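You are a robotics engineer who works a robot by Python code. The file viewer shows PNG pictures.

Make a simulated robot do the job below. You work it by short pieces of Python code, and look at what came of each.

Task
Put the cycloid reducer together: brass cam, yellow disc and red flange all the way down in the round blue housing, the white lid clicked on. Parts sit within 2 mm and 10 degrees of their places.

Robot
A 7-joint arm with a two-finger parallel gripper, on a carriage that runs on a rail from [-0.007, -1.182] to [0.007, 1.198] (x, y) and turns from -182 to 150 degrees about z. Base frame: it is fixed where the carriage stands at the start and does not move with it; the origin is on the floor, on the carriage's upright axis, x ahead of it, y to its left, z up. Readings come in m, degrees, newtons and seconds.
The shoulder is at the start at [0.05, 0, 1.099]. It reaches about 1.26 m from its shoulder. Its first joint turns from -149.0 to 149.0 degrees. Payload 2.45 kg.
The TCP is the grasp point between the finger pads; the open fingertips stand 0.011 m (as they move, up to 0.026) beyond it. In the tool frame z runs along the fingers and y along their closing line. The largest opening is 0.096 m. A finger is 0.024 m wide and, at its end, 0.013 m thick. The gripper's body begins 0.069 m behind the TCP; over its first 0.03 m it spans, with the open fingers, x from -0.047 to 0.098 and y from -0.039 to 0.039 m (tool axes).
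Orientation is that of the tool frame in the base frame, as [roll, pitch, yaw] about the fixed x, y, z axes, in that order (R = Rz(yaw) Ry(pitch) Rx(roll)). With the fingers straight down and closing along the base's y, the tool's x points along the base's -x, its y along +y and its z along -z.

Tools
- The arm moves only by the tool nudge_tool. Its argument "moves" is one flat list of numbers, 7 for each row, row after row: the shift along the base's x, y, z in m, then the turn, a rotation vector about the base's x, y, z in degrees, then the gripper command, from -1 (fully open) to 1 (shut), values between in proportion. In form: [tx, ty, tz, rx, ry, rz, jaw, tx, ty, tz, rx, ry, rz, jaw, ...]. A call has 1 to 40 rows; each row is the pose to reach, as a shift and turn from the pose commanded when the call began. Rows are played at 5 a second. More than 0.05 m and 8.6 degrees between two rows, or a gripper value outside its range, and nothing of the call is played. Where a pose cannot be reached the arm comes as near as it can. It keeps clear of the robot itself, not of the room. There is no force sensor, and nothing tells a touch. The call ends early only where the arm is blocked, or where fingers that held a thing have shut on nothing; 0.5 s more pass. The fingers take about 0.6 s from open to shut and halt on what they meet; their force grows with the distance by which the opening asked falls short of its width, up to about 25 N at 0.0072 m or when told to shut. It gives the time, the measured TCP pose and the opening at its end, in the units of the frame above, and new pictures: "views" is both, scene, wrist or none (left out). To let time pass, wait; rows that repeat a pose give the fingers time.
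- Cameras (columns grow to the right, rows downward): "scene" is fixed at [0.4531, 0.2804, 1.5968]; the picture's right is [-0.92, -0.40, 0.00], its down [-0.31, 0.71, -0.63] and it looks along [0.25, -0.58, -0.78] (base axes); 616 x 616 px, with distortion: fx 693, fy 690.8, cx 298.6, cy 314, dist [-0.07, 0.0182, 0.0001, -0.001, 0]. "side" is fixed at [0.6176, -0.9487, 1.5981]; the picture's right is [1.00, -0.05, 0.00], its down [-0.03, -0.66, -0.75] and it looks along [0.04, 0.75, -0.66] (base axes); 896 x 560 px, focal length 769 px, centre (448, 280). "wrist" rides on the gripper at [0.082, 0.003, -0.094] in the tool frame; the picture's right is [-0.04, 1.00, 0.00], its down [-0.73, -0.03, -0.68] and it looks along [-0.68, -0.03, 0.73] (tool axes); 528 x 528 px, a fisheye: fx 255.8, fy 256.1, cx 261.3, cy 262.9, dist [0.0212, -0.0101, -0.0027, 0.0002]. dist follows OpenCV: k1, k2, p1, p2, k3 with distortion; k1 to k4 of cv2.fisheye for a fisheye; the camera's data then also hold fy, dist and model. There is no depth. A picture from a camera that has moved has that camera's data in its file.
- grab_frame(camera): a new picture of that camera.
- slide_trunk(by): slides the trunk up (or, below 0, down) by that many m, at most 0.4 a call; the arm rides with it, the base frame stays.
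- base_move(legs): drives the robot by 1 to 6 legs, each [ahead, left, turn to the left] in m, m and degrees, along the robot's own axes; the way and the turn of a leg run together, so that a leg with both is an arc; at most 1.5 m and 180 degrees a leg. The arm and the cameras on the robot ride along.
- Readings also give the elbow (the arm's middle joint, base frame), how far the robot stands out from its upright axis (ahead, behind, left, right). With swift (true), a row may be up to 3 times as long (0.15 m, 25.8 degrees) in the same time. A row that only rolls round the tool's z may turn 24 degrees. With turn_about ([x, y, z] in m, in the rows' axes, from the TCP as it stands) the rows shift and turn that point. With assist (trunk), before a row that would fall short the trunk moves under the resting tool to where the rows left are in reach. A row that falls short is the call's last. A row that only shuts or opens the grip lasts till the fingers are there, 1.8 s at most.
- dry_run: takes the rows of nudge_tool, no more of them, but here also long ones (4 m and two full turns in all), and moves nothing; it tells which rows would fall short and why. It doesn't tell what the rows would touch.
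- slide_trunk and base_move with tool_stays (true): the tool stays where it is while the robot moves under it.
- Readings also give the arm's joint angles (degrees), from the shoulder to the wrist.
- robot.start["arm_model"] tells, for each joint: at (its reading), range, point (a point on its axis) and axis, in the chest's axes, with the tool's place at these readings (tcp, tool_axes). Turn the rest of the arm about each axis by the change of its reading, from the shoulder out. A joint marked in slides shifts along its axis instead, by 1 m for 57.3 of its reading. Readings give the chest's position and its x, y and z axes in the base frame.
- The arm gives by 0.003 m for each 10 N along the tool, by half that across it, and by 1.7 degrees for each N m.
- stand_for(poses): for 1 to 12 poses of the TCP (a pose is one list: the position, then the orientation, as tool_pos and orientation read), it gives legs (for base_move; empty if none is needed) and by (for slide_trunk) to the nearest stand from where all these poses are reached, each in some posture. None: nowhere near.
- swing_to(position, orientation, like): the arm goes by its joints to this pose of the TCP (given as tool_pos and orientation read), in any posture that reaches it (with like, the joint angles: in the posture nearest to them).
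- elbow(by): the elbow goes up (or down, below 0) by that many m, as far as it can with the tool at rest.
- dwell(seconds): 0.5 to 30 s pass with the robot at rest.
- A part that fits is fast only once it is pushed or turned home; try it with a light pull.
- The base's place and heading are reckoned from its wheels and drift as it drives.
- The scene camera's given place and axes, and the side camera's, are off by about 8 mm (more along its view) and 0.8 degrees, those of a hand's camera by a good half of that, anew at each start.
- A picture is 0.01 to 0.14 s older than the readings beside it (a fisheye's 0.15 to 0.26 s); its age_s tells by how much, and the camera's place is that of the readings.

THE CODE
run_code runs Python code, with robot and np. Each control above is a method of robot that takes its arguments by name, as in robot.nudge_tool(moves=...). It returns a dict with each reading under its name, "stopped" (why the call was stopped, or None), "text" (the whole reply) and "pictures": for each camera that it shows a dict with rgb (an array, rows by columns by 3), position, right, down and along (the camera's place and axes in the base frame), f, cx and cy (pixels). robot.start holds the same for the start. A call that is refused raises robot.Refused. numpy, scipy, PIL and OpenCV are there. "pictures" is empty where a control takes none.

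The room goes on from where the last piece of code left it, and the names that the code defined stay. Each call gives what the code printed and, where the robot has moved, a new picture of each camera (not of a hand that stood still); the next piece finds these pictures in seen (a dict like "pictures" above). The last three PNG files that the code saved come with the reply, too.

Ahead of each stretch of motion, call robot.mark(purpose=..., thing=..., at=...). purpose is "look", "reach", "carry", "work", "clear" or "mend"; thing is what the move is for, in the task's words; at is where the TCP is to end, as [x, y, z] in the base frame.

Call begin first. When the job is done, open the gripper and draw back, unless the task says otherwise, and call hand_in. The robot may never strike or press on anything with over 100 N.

Request:
begin()

```text
The code runs in /workdir/runs/start0.
t: 0.0
tool_pos: [0.5845, -0.7021, 1.167]
orientation: [-180.0, -0.1, -180.0]
grip_width: 0.0961
joint angles: [52.7, 107.9, 12.3, 14.4, 0.0, -107.9, -52.7]
elbow: [0.5274, -0.6243, 1.3567]
trunk travel left (down, up): [-0.604, 0.106]
robot x, y, heading: [-0.0026, 0.0025, 0.2]
stands out: [0.637, 0.267, 1.409, 1.393]
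chest position: [0.0002, -0.0002, 1.0994]
chest axes: [[1.0, 0.0, 0.0], [0.0, 1.0, 0.0], [0.0, 0.0, 1.0]]
at 0 s; pictures: scene, wrist, side
```

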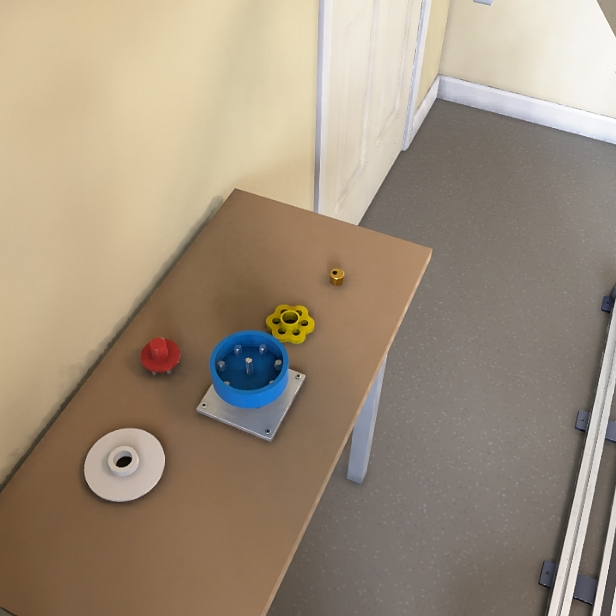

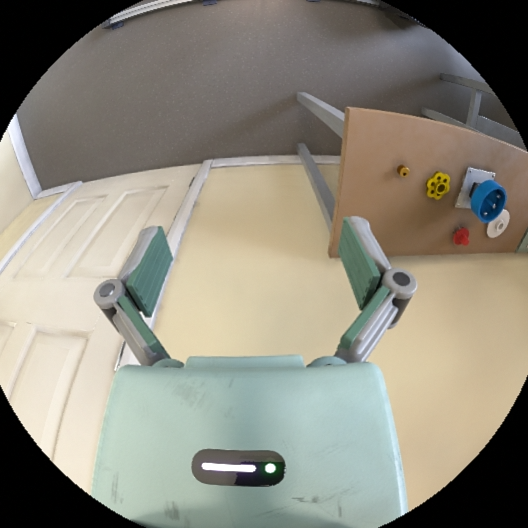

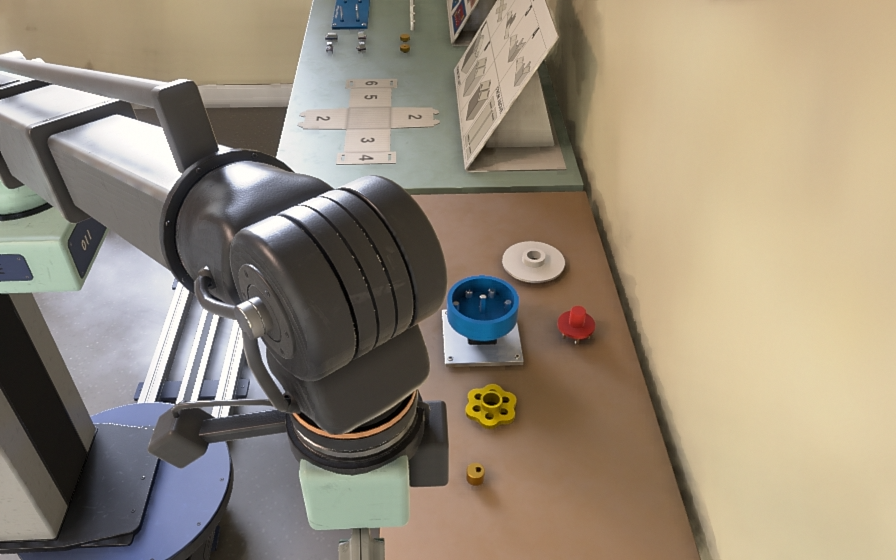

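```python
import cv2, json
from PIL import Image
s=robot.start
for k,v in s.items():
    if k not in('pictures',): print(k, v)
for k,p in s['pictures'].items():
    print(k,{a:b for a,b in p.items() if a!='rgb'},p['rgb'].shape)
def crop(img,x0,y0,x1,y1,sc,fn):
    c=cv2.resize(np.ascontiguousarray(img[y0:y1,x0:x1]),None,fx=sc,fy=sc,interpolation=cv2.INTER_CUBIC)
    Image.fromarray(c).save(fn); return c
P=s['pictures']
crop(P['scene']['rgb'],180,250,370,450,5,'a.png')
crop(P['side']['rgb'],420,230,620,500,4,'b.png')
crop(P['scene']['rgb'],70,320,200,510,5,'c.png')
```

```text
stopped None
text t: 0.0
tool_pos: [0.5845, -0.7021, 1.167]
orientation: [-180.0, -0.1, -180.0]
grip_width: 0.0961
joint angles: [52.7, 107.9, 12.3, 14.4, 0.0, -107.9, -52.7]
elbow: [0.5274, -0.6243, 1.3567]
trunk travel left (down, up): [-0.604, 0.106]
robot x, y, heading: [-0.0026, 0.0025, 0.2]
stands out: [0.637, 0.267, 1.409, 1.393]
chest position: [0.0002, -0.0002, 1.0994]
chest axes: [[1.0, 0.0, 0.0], [0.0, 1.0, 0.0], [0.0, 0.0, 1.0]]
t 0.0
tool_pos [0.5845, -0.7021, 1.167]
orientation [-180.0, -0.1, -180.0]
grip_width 0.0961
joint angles [52.7, 107.9, 12.3, 14.4, 0.0, -107.9, -52.7]
elbow [0.5274, -0.6243, 1.3567]
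trunk travel left (down, up) [-0.604, 0.106]
robot x, y, heading [-0.0026, 0.0025, 0.2]
stands out [0.637, 0.267, 1.409, 1.393]
chest position [0.0002, -0.0002, 1.0994]
chest axes [[1.0, 0.0, 0.0], [0.0, 1.0, 0.0], [0.0, 0.0, 1.0]]
arm_model {'at': [52.66, 107.89, 12.33, 14.42, 0.0, -107.89, -52.66], 'range': [[-147.0, 147.0], [38.0, 138.0], [0.0, 17.0], [0.0, 17.0], [-164.0, 164.0], [-115.0, 115.0], [-172.0, 172.0]], 'point': [[0.05, 0.0, -0.13], [0.05, 0.0, 0.0], [0.3705, -0.4201, 0.1705], [0.5273, -0.6256, 0.254], [0.5273, -0.6256, 0.254], [0.5851, -0.7013, 0.2847], [0.5851, -0.7013, 0.2197]], 'axis': [[0.0, 0.0, -1.0], [-0.795, -0.6066, 0.0], [0.5773, -0.7566, 0.3072], [0.5773, -0.7566, 0.3072], [0.5773, -0.7566, 0.3072], [-0.795, -0.6066, 0.0001], [0.0, -0.0001, -1.0]], 'slides': [False, False, True, True, False, False, False], 'tcp': [0.5851, -0.7013, 0.0681], 'tool_axes': [[-1.0, 0.0, 0.0], [0.0, 1.0, -0.0001], [0.0, -0.0001, -1.0]]}
scene {'position': array([0.4531, 0.2804, 1.5968]), 'right': array([-0.9167, -0.3995,  0.    ]), 'down': array([-0.3104,  0.7124, -0.6293]), 'along': array([ 0.2514, -0.5769, -0.7771]), 'f': 693.0, 'cx': 298.6, 'cy': 314.0, 'fy': 690.8, 'dist': array([-0.07  ,  0.0182,  0.0001, -0.001 ,  0.    ]), 'model': 'radial', 'age_s': 0.137} (616, 616, 3)
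wrist {'position': array([ 0.5029, -0.6997,  1.2617]), 'right': array([ 4.060e-02,  9.992e-01, -6.000e-04]), 'down': array([ 0.7338, -0.0294,  0.6788]), 'along': array([ 0.6782, -0.0281, -0.7344]), 'f': 255.8, 'cx': 261.3, 'cy': 262.9, 'fy': 256.1, 'dist': array([ 0.0212, -0.0101, -0.0027,  0.0002]), 'model': 'fisheye', 'age_s': 0.212} (528, 528, 3)
side {'position': array([ 0.6176, -0.9487,  1.5981]), 'right': array([ 0.9988, -0.0498,  0.    ]), 'down': array([-0.0328, -0.6575, -0.7528]), 'along': array([ 0.0375,  0.7518, -0.6583]), 'f': 769.3, 'cx': 448.0, 'cy': 280.0, 'age_s': 0.124} (560, 896, 3)
at 0 s; pictures: a.png, b.png, c.png
```

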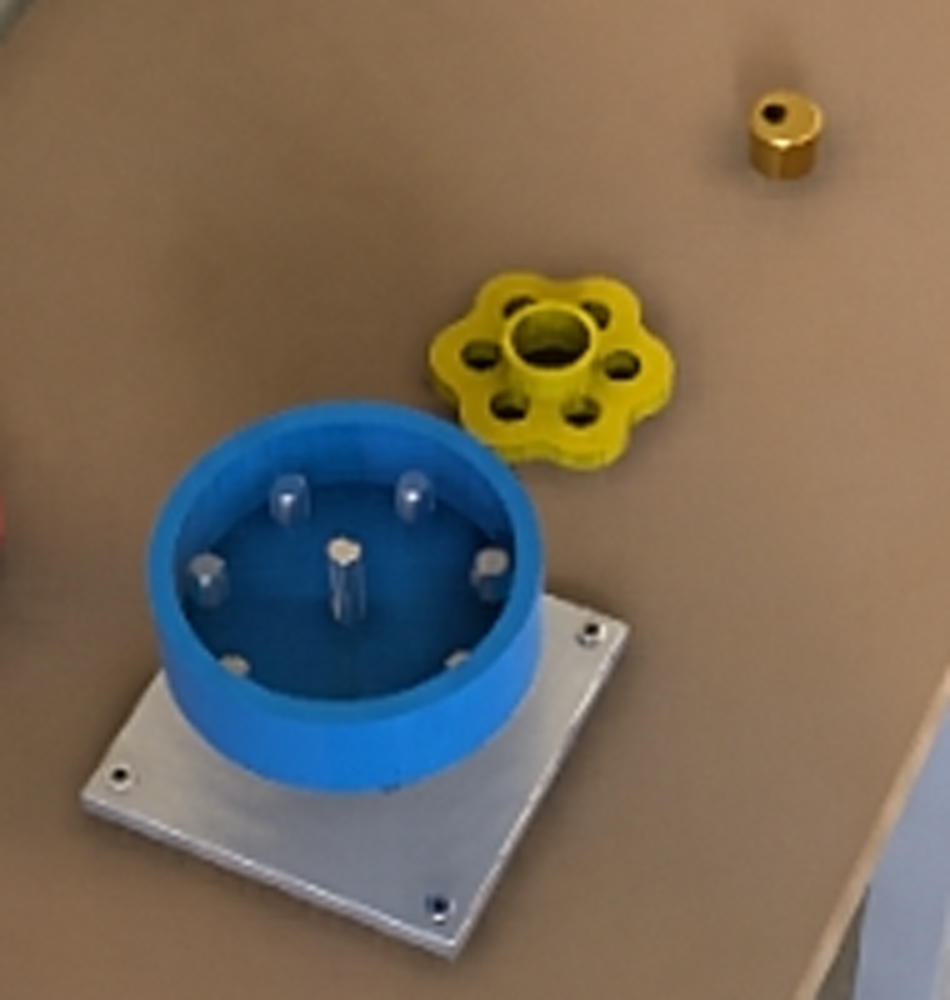

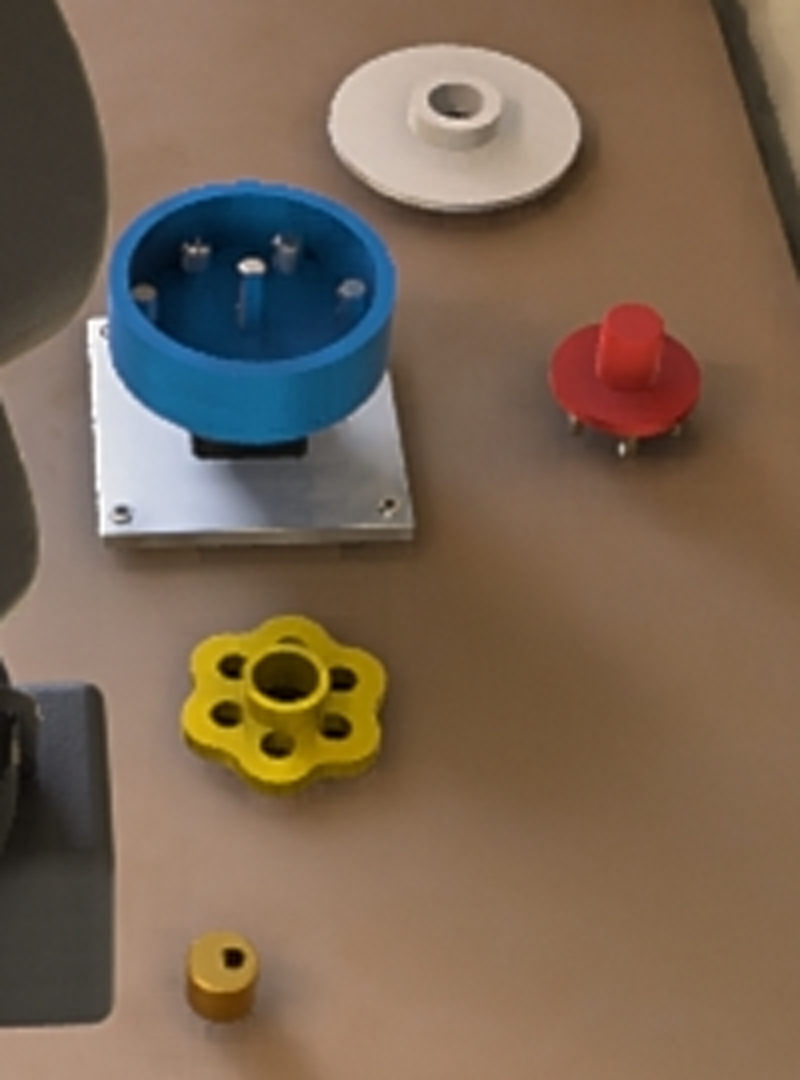

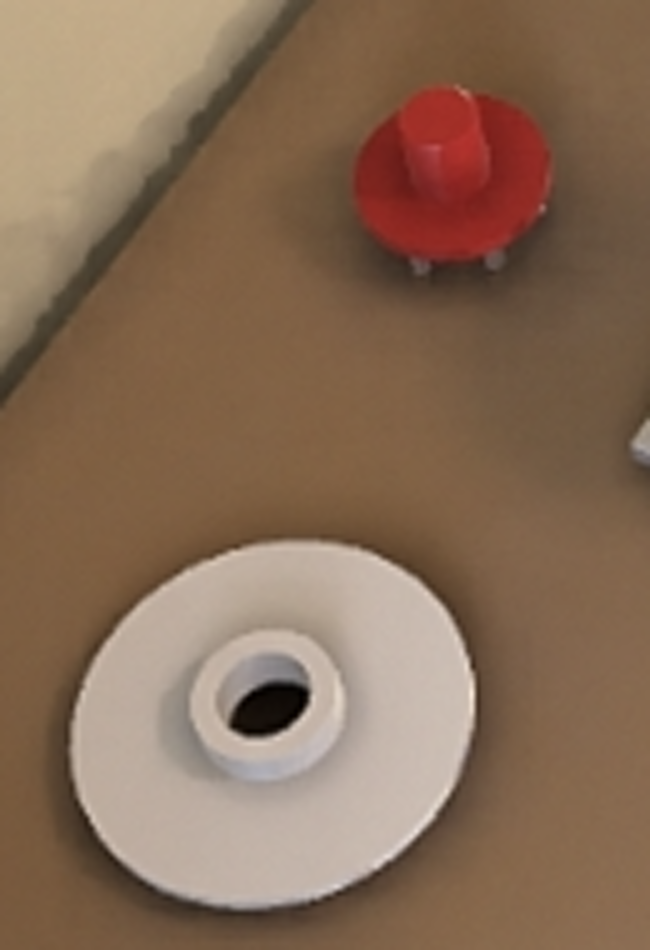

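```python
from scipy.spatial.transform import Rotation as Rot
from scipy.optimize import least_squares
def camR(c): return np.array([c['right'],c['down'],c['along']],float)
def proj(c,X):
    X=np.atleast_2d(np.array(X,float)); q=(X-c['position'])@camR(c).T
    fx=c['f']; fy=c.get('fy',fx); m=c.get('model',None)
    if m=='fisheye':
        r=np.hypot(q[:,0],q[:,1]); th=np.arctan2(r,q[:,2]); k=c['dist']
        td=th*(1+k[0]*th**2+k[1]*th**4+k[2]*th**6+k[3]*th**8)
        x=q[:,0]/np.maximum(r,1e-12)*td; y=q[:,1]/np.maximum(r,1e-12)*td
    else:
        x=q[:,0]/q[:,2]; y=q[:,1]/q[:,2]
        if m=='radial':
            k1,k2,p1,p2,k3=c['dist']; r2=x*x+y*y; d=1+k1*r2+k2*r2**2+k3*r2**3
            x,y=x*d+2*p1*x*y+p2*(r2+2*x*x), y*d+p1*(r2+2*y*y)+2*p2*x*y
    return np.c_[x*fx+c['cx'],y*fy+c['cy']]
def ray(c,uv):
    uv=np.atleast_2d(np.array(uv,float)); fx=c['f']; fy=c.get('fy',fx); m=c.get('model',None)
    x=(uv[:,0]-c['cx'])/fx; y=(uv[:,1]-c['cy'])/fy
    if m=='fisheye':
        td=np.hypot(x,y); th=td.copy(); k=c['dist']
        for i in range(30): th=td/(1+k[0]*th**2+k[1]*th**4+k[2]*th**6+k[3]*th**8)
        d=np.c_[x/np.maximum(td,1e-12)*np.sin(th),y/np.maximum(td,1e-12)*np.sin(th),np.cos(th)]
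    else:
        if m=='radial':
            k1,k2,p1,p2,k3=c['dist']; x0,y0=x.copy(),y.copy()
            for i in range(30):
                r2=x*x+y*y; dd=1+k1*r2+k2*r2**2+k3*r2**3
                x,y=(x0-2*p1*x*y-p2*(r2+2*x*x))/dd,(y0-p1*(r2+2*y*y)-2*p2*x*y)/dd
        d=np.c_[x,y,np.ones_like(x)]; d/=np.linalg.norm(d,axis=1)[:,None]
    return d@camR(c)
def onz(c,uv,z):
    d=ray(c,uv); t=(z-c['position'][2])/d[:,2]; return c['position']+d*t[:,None]
def tri(obs):
    A=np.zeros((3,3));b=np.zeros(3)
    for c,uv in obs:
        d=ray(c,uv)[0]; d/=np.linalg.norm(d); M=np.eye(3)-np.outer(d,d); A+=M;b+=M@c['position']
    X=np.linalg.solve(A,b)
    return X,[ (proj(c,X)[0]-np.array(uv)).round(1) for c,uv in obs]
def un(x,y,x0,y0,sc): return ((x+.5)/sc-.5+x0,(y+.5)/sc-.5+y0)
A=lambda x,y:un(x,y,180,250,5); B=lambda x,y:un(x,y,420,230,4); C=lambda x,y:un(x,y,70,320,5)
pts={'shaft':(A(344,550),B(251,266)),'camtop':(A(786,117),B(222,960)),'camhole':(A(774,112),B(233,958)),'disc_hub':(A(551,335),B(286,675)),
'flange':(C(439,117),B(633,324)),'lid':(C(264,694),B(457,101)),'rim':(A(346,560),B(253,279)),
'screwA':(A(591,630),B(121,514)),'cornerA':(A(629,625),B(103,537))}
for k,(a,b) in pts.items(): print(k,*tri([(P['scene'],a),(P['side'],b)]))
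fr=[robot.grab_frame(camera='scene') for i in range(3)]
print(fr[0].keys())
ims=[f['pictures']['scene']['rgb'].astype(float) for f in fr]
print(np.std(ims[0]-ims[1]))
crop(P['wrist']['rgb'],380,140,528,270,7,'a.png')
```

```text
shaft [ 0.70942311 -0.15976897  0.87719795] [array([3.5, 1.4]), array([ 3.3, -1.1])]
camtop [ 0.68170447 -0.39992196  0.81194484] [array([2.5, 0.8]), array([ 3.2, -0.8])]
camhole [ 0.68532512 -0.39976453  0.81263852] [array([2.6, 0.9]), array([ 3.4, -0.9])]
disc_hub [ 0.71153332 -0.29107822  0.81397258] [array([2.9, 1. ]), array([ 3.2, -0.9])]
flange [ 0.84797673 -0.15685522  0.8408067 ] [array([3.3, 1.6]), array([ 3.2, -1.4])]
lid [0.80821163 0.00173209 0.81619523] [array([4. , 1.8]), array([ 3.1, -1.3])]
rim [ 0.70992676 -0.1605818   0.87163093] [array([3.3, 1.3]), array([ 3.1, -1. ])]
screwA [ 0.66188475 -0.2074383   0.80447012] [array([3.3, 1.1]), array([ 3.3, -0.9])]
cornerA [ 0.65453461 -0.21520643  0.8011296 ] [array([2.9, 0.9]), array([ 2.9, -0.7])]
dict_keys(['stopped', 'text', 'taken', 'pictures'])
1.0885705132762225
at 0 s; pictures: a.png
```

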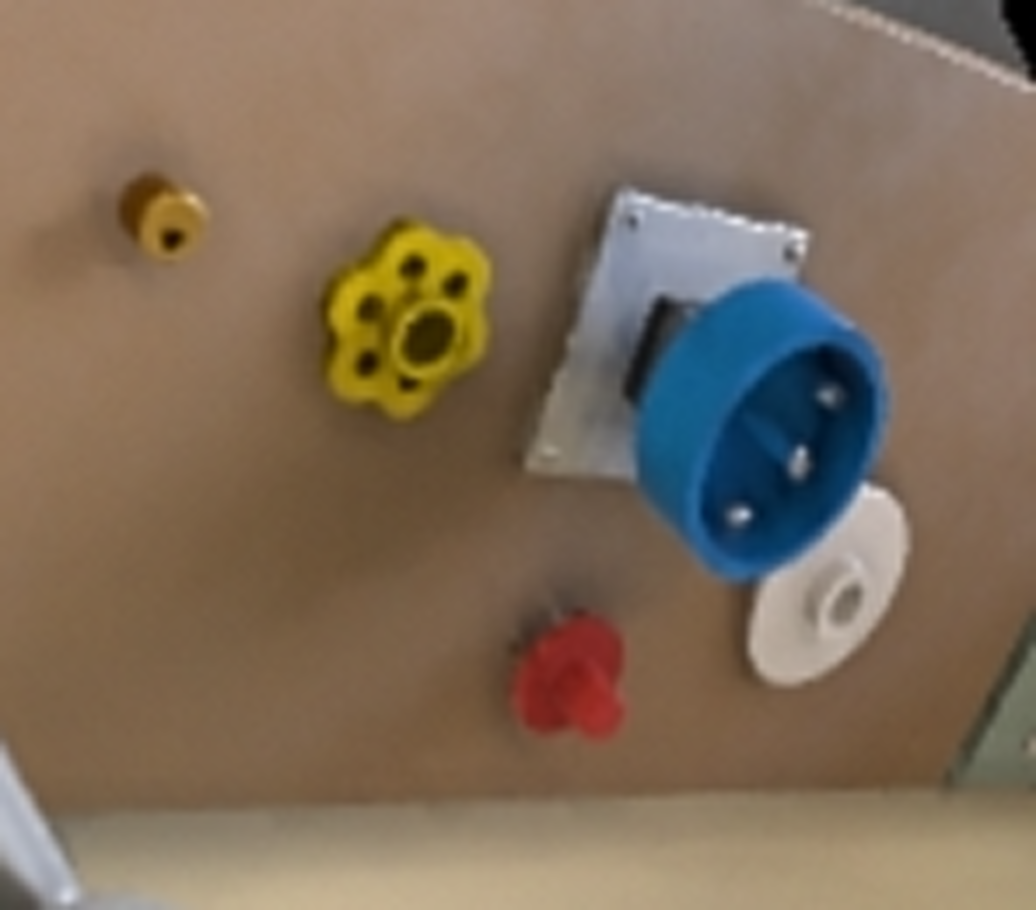

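```python
def avg(cam,n=8):
    fs=[robot.grab_frame(camera=cam)['pictures'][cam] for i in range(n)]
    c=dict(fs[-1]); c['img']=np.mean([f['rgb'].astype(np.float32) for f in fs],0); c['rgb']=c['img'].round().astype(np.uint8); return c
S0=avg('scene'); D0=avg('side'); W0=avg('wrist')
def zoom(img,cx,cy,h,size=500,gamma=1.0,interp=cv2.INTER_LANCZOS4):
    sc=size/(2*h); M=np.array([[sc,0,(size-1)/2-cx*sc],[0,sc,(size-1)/2-cy*sc]])
    o=cv2.warpAffine(img.astype(np.float32),M,(size,size),flags=interp)
    return (255*(np.clip(o,0,255)/255)**gamma).astype(np.uint8)
def save(im,fn): Image.fromarray(im).save(fn)
save(np.vstack([np.hstack([zoom(S0['img'],337,276,14),zoom(D0['img'],475,473,14)]),np.hstack([zoom(S0['img'],249,365,14),zoom(D0['img'],482,302,14)])]),'a.png')
save(np.hstack([zoom(S0['img'],249,368,44,800,.7),zoom(D0['img'],482,305,44,800,.7)]),'b.png')
save(np.hstack([zoom(S0['img'],160,357,26,700,.7),zoom(D0['img'],576,325,26,700,.7)]),'c.png')
```

```text
at 0 s; pictures: a.png, b.png, c.png
```

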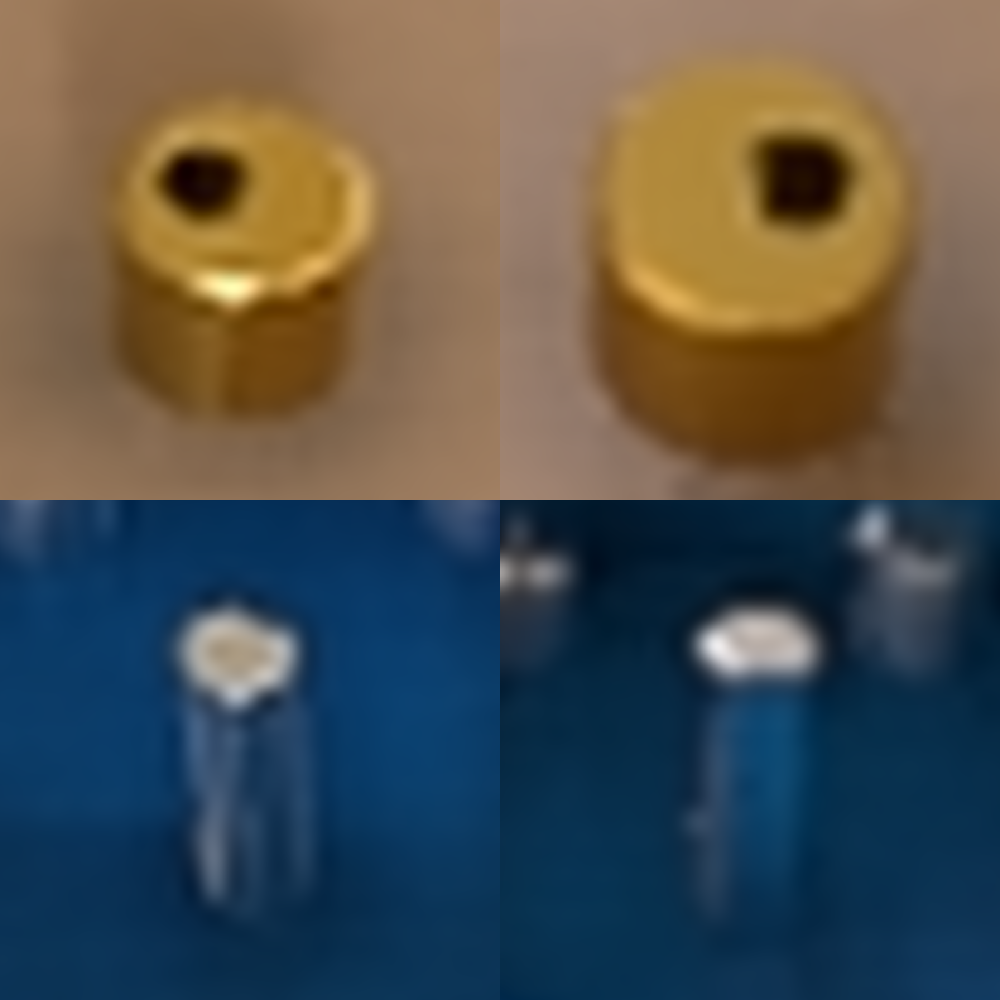

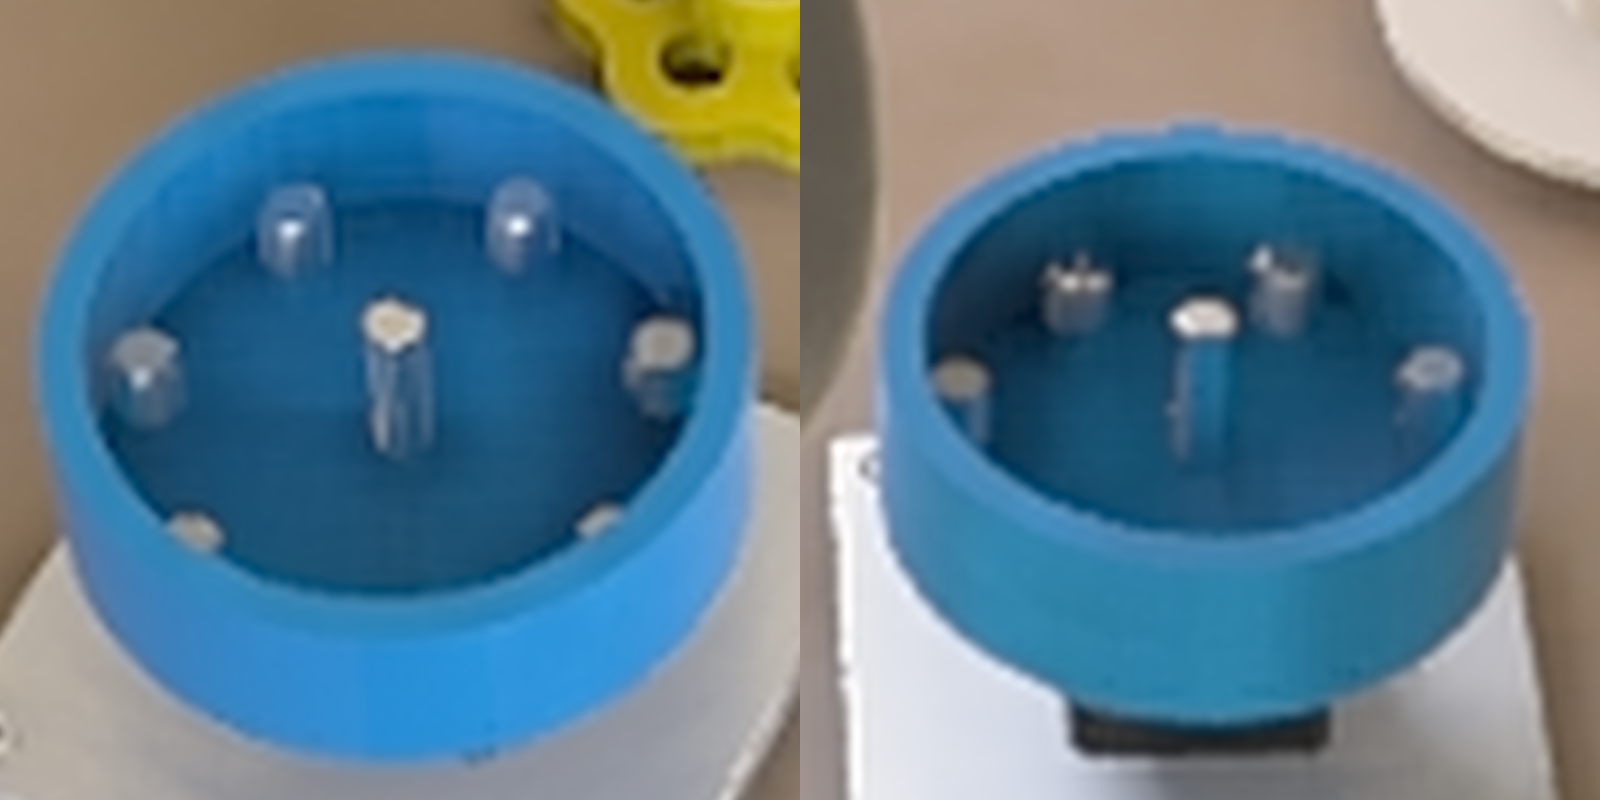

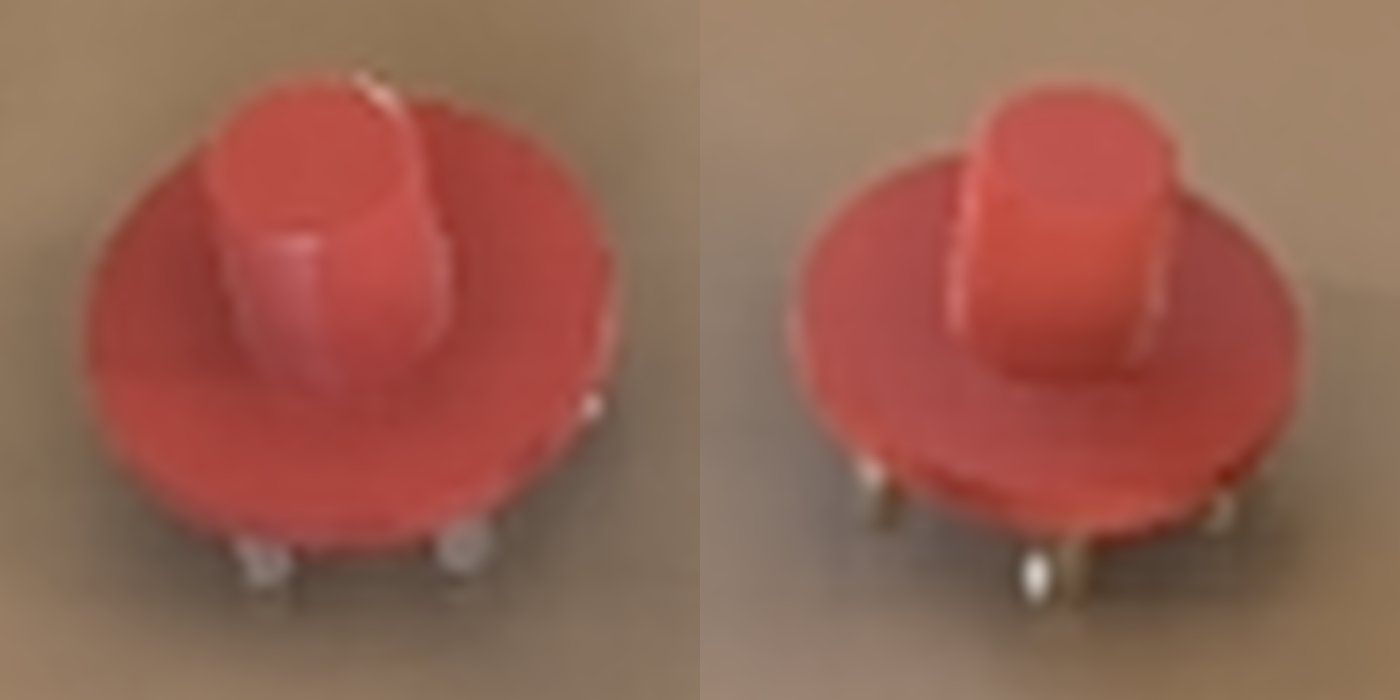

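```python
R0=np.array([[-1,0,0],[0,1,0],[0,0,-1.]])
cmd={'p':np.array(s['tool_pos'],float),'R':Rot.identity(),'w':0.096}   # R: turn from start orientation
def jaw(w): return float(np.clip(1-w/0.048,-1,1))
def Rz(a): return Rot.from_euler('z',a,degrees=True)
def plan(wps,vmax=0.04,wmax=7.0,nmin=2,blend=0.03):
    # wps: list of (pos, rot, width); smooth path with rounded corners, eased in and out
    ps=[cmd['p']]+[np.array(w[0],float) for w in wps]; Rs=[cmd['R']]+[w[1] for w in wps]; ws=[cmd['w']]+[w[2] for w in wps]
    rv=[np.zeros(3)]
    for i in range(1,len(Rs)): rv.append((Rs[i]*cmd['R'].inv()).as_rotvec(degrees=True))
    K=np.c_[np.array(ps)-cmd['p'],np.array(rv),np.array(ws)]
    L=np.array([max(np.linalg.norm(K[i+1,:3]-K[i,:3])/vmax,np.linalg.norm(K[i+1,3:6]-K[i,3:6])/wmax,1e-3) for i in range(len(K)-1)])
    S=np.r_[0,np.cumsum(L)]; n=max(nmin,int(np.ceil(S[-1]*1.35)))
    t=np.arange(1,n+1)/n; a=0.25
    u=np.where(t<a,t*t/(2*a*(1-a)),np.where(t>1-a,1-(1-t)**2/(2*a*(1-a)),(t-a/2)/(1-a)))*S[-1]
    rows=[]
    for x in u:
        h=min(blend/vmax,x,S[-1]-x) if len(wps)>1 else 0
        xs=np.linspace(x-h,x+h,21); rows.append([np.interp(xs,S,K[:,j]).mean() for j in range(7)])
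    rows=np.array(rows); rows[:,6]=[jaw(w) for w in rows[:,6]]
    return rows
log=[]
def play(rows,final=None):
    r=robot.nudge_tool(moves=[float(x) for x in np.array(rows).ravel()])
    last=np.array(rows)[-1]
    cmd['p']=cmd['p']+last[:3]; cmd['R']=Rot.from_rotvec(last[3:6],degrees=True)*cmd['R']; cmd['w']=(1-last[6])*0.048
    Rm=Rot.from_euler('xyz',r['orientation'],degrees=True)*Rot.from_matrix(R0).inv()
    print('rows',len(rows),'t',r['t'],'stopped',r['stopped'],'| cmd',cmd['p'].round(4),cmd['R'].as_rotvec(degrees=True).round(2),'| read',r['tool_pos'],r['orientation'],'err mm',((np.array(r['tool_pos'])-cmd['p'])*1e3).round(1),(Rm*cmd['R'].inv()).as_rotvec(degrees=True).round(2),'w',r['grip_width'])
    if r['stopped']: print(r['text'])
    log.append((dict(cmd),r)); return r
def go(wps,**k): return play(plan(wps,**k))
views=[]
def snap(name,r=None,n=6,fixed=True):
    r=r or log[-1][1]
    v={'name':name,'r':r,'cmd':dict(cmd),'wrist':avg('wrist',n)}
    if fixed: v['scene']=avg('scene',n); v['side']=avg('side',n)
    views.append(v); return v
views.append({'name':'start','r':s,'cmd':dict(cmd),'wrist':W0,'scene':S0,'side':D0})
tgt=[0.680,-0.400,0.895]
rows=plan([(tgt,Rz(10),0.050)])
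print(robot.dry_run(moves=[float(x) for x in rows.ravel()])['text'])
robot.mark(purpose='reach',thing='brass cam',at=tgt)
r=play(rows); print(r['text'])
v=snap('cam_hover')
save(zoom(v['wrist']['img'],264,264,264,1056),'a.png')
```

```text
every row is in reach
rows 15 t 3.6 stopped None | cmd [ 0.68  -0.4    0.895] [ 0.  0. 10.] | read [0.6815, -0.4001, 0.8962] [-179.8, 0.0, -169.9] err mm [ 1.5 -0.1  1.2] [-0.2  -0.03  0.1 ] w 0.049
t: 3.6
tool_pos: [0.6815, -0.4001, 0.8962]
orientation: [-179.8, 0.0, -169.9]
grip_width: 0.049
joint angles: [32.3, 91.0, 7.3, 9.2, -0.2, -90.9, -42.3]
elbow: [0.5984, -0.3458, 1.1122]
joints allow a turn about the tool's z of: [210.0, -130.0]
trunk travel left (down, up): [-0.604, 0.106]
robot x, y, heading: [-0.0026, 0.0025, 0.2]
stands out: [0.733, 0.267, 1.409, 1.393]
chest position: [0.0002, -0.0002, 1.0994]
chest axes: [[1.0, 0.0, 0.0], [0.0, 1.0, 0.0], [0.0, 0.0, 1.0]]
at 4 s; pictures: scene, wrist, side, a.png
```

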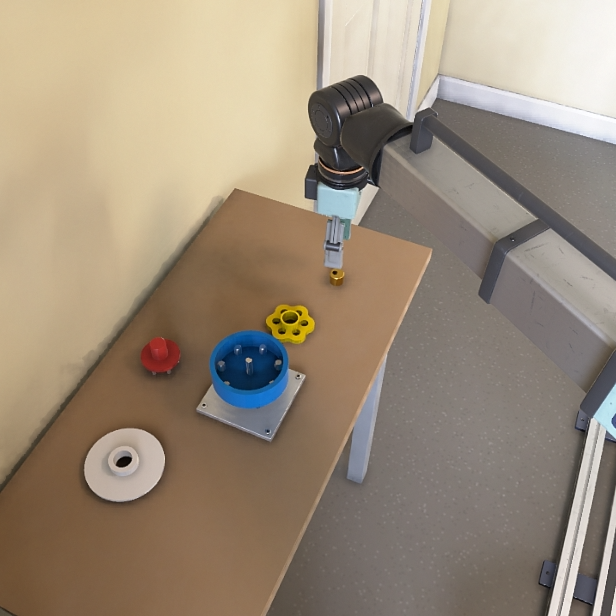

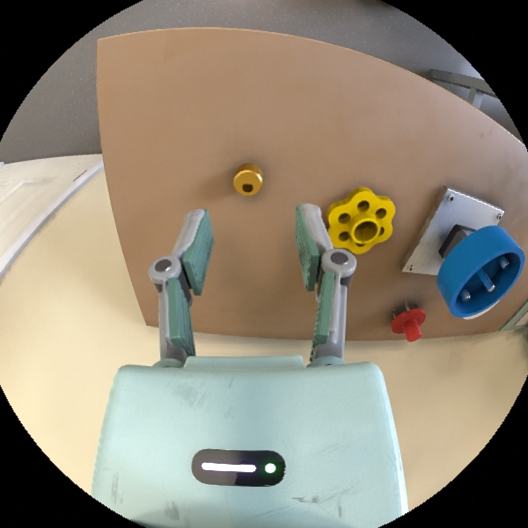

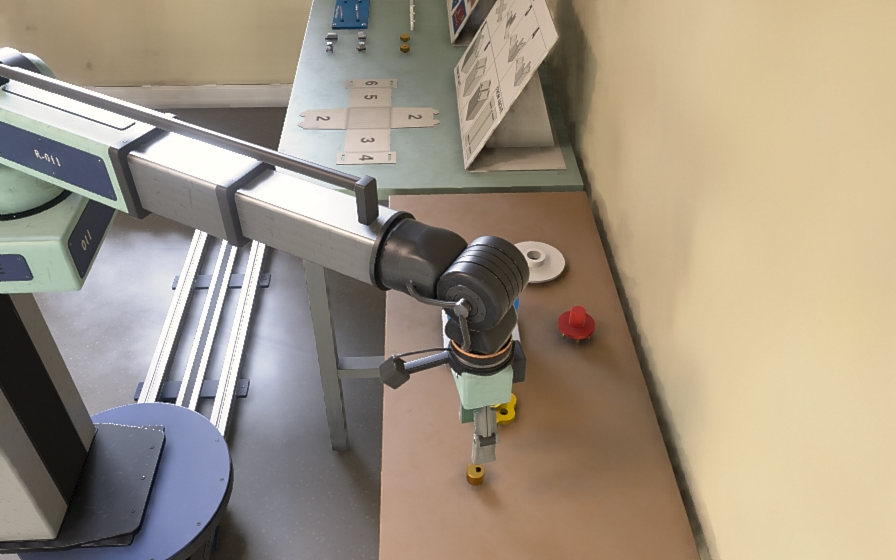

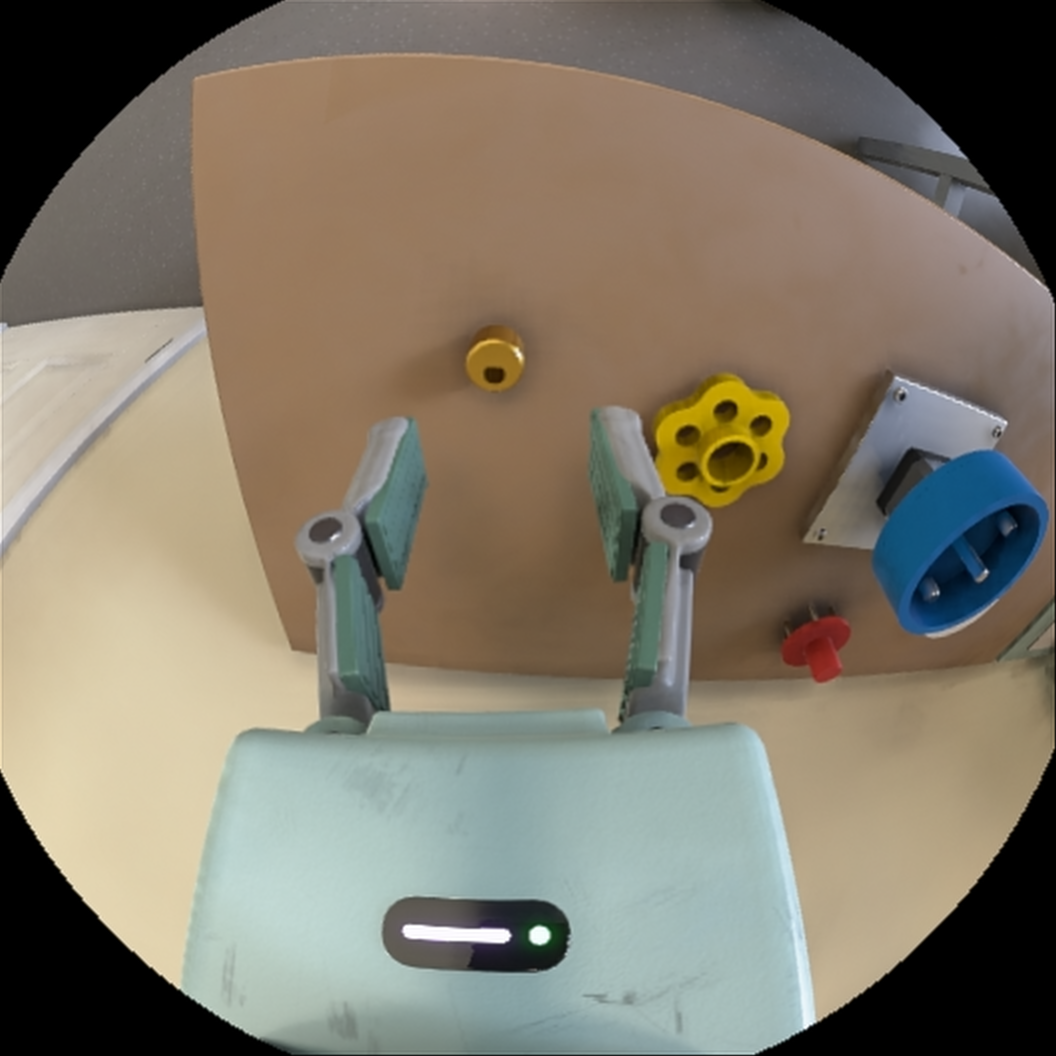

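```python
W=v['wrist']
print({k:W[k] for k in W if k not in('rgb','img')})
save(np.hstack([zoom(W['img'],248,180,22,700),zoom(W['img'],361,220,44,700)]),'a.png')
save(zoom(W['img'],255,265,110,1100),'b.png')
save(np.hstack([zoom(v['scene']['img'],335,250,44,700),zoom(v['side']['img'],480,445,50,700)]),'c.png')
print(onz(W,[248,181.5],0.812))
for k in ('scene','side'):
    print(k,proj(v[k],[r['tool_pos']]))
```

```text
{'position': array([ 0.6   , -0.413 ,  0.9892]), 'right': array([-0.1344,  0.9909, -0.004 ]), 'down': array([0.7266, 0.1013, 0.6795]), 'along': array([ 0.6737,  0.0883, -0.7337]), 'f': 255.8, 'cx': 261.3, 'cy': 262.9, 'fy': 256.1, 'dist': array([ 0.0212, -0.0101, -0.0027,  0.0002]), 'model': 'fisheye', 'age_s': 0.21}
[[ 0.6818959  -0.41267501  0.812     ]]
scene [[342.07382668 234.36432471]]
side [[480.02413594 425.27210522]]
at 4 s; pictures: a.png, b.png, c.png
```

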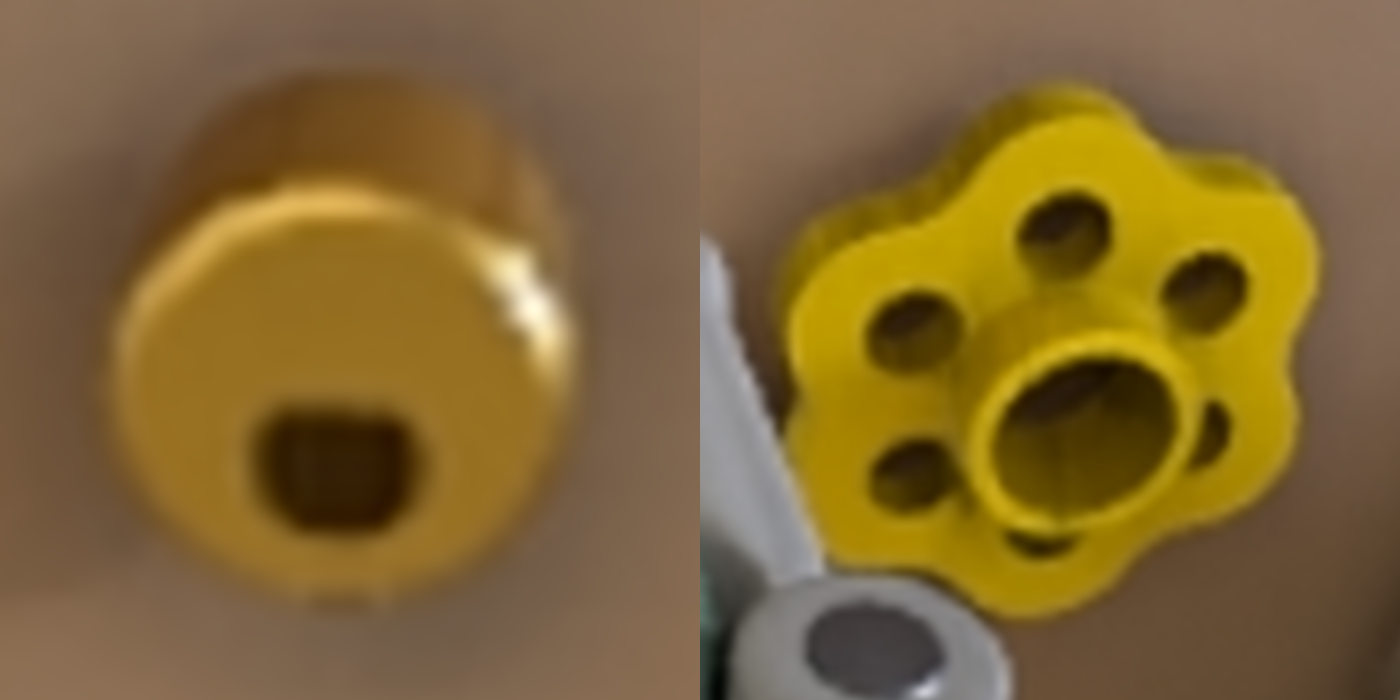

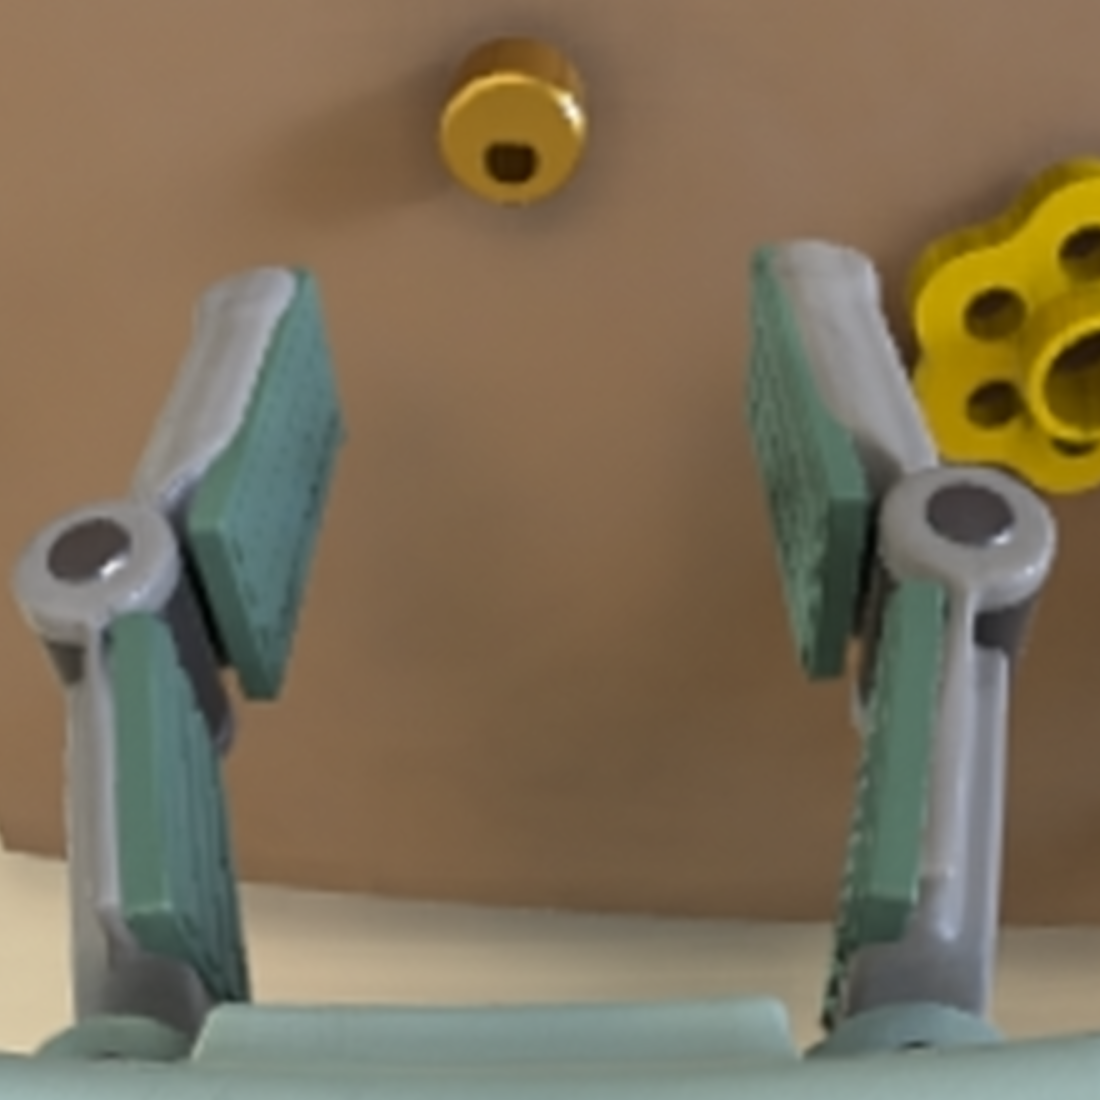

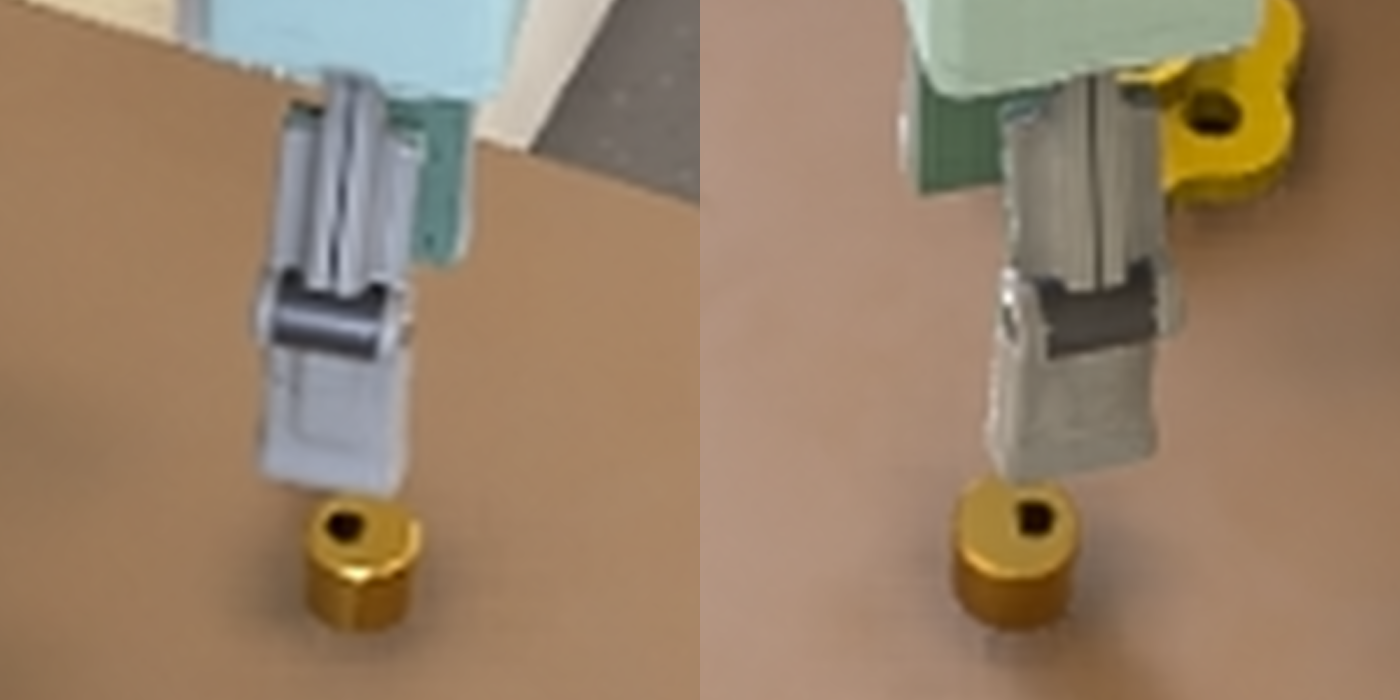

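```python
save(zoom(W['img'],455,262,85,1190,.8),'a.png')
save(zoom(S0['img'],255,372,75,1200,.8),'b.png')
save(zoom(D0['img'],490,350,85,1190,.8),'c.png')
```

```text
at 4 s; pictures: a.png, b.png, c.png
```

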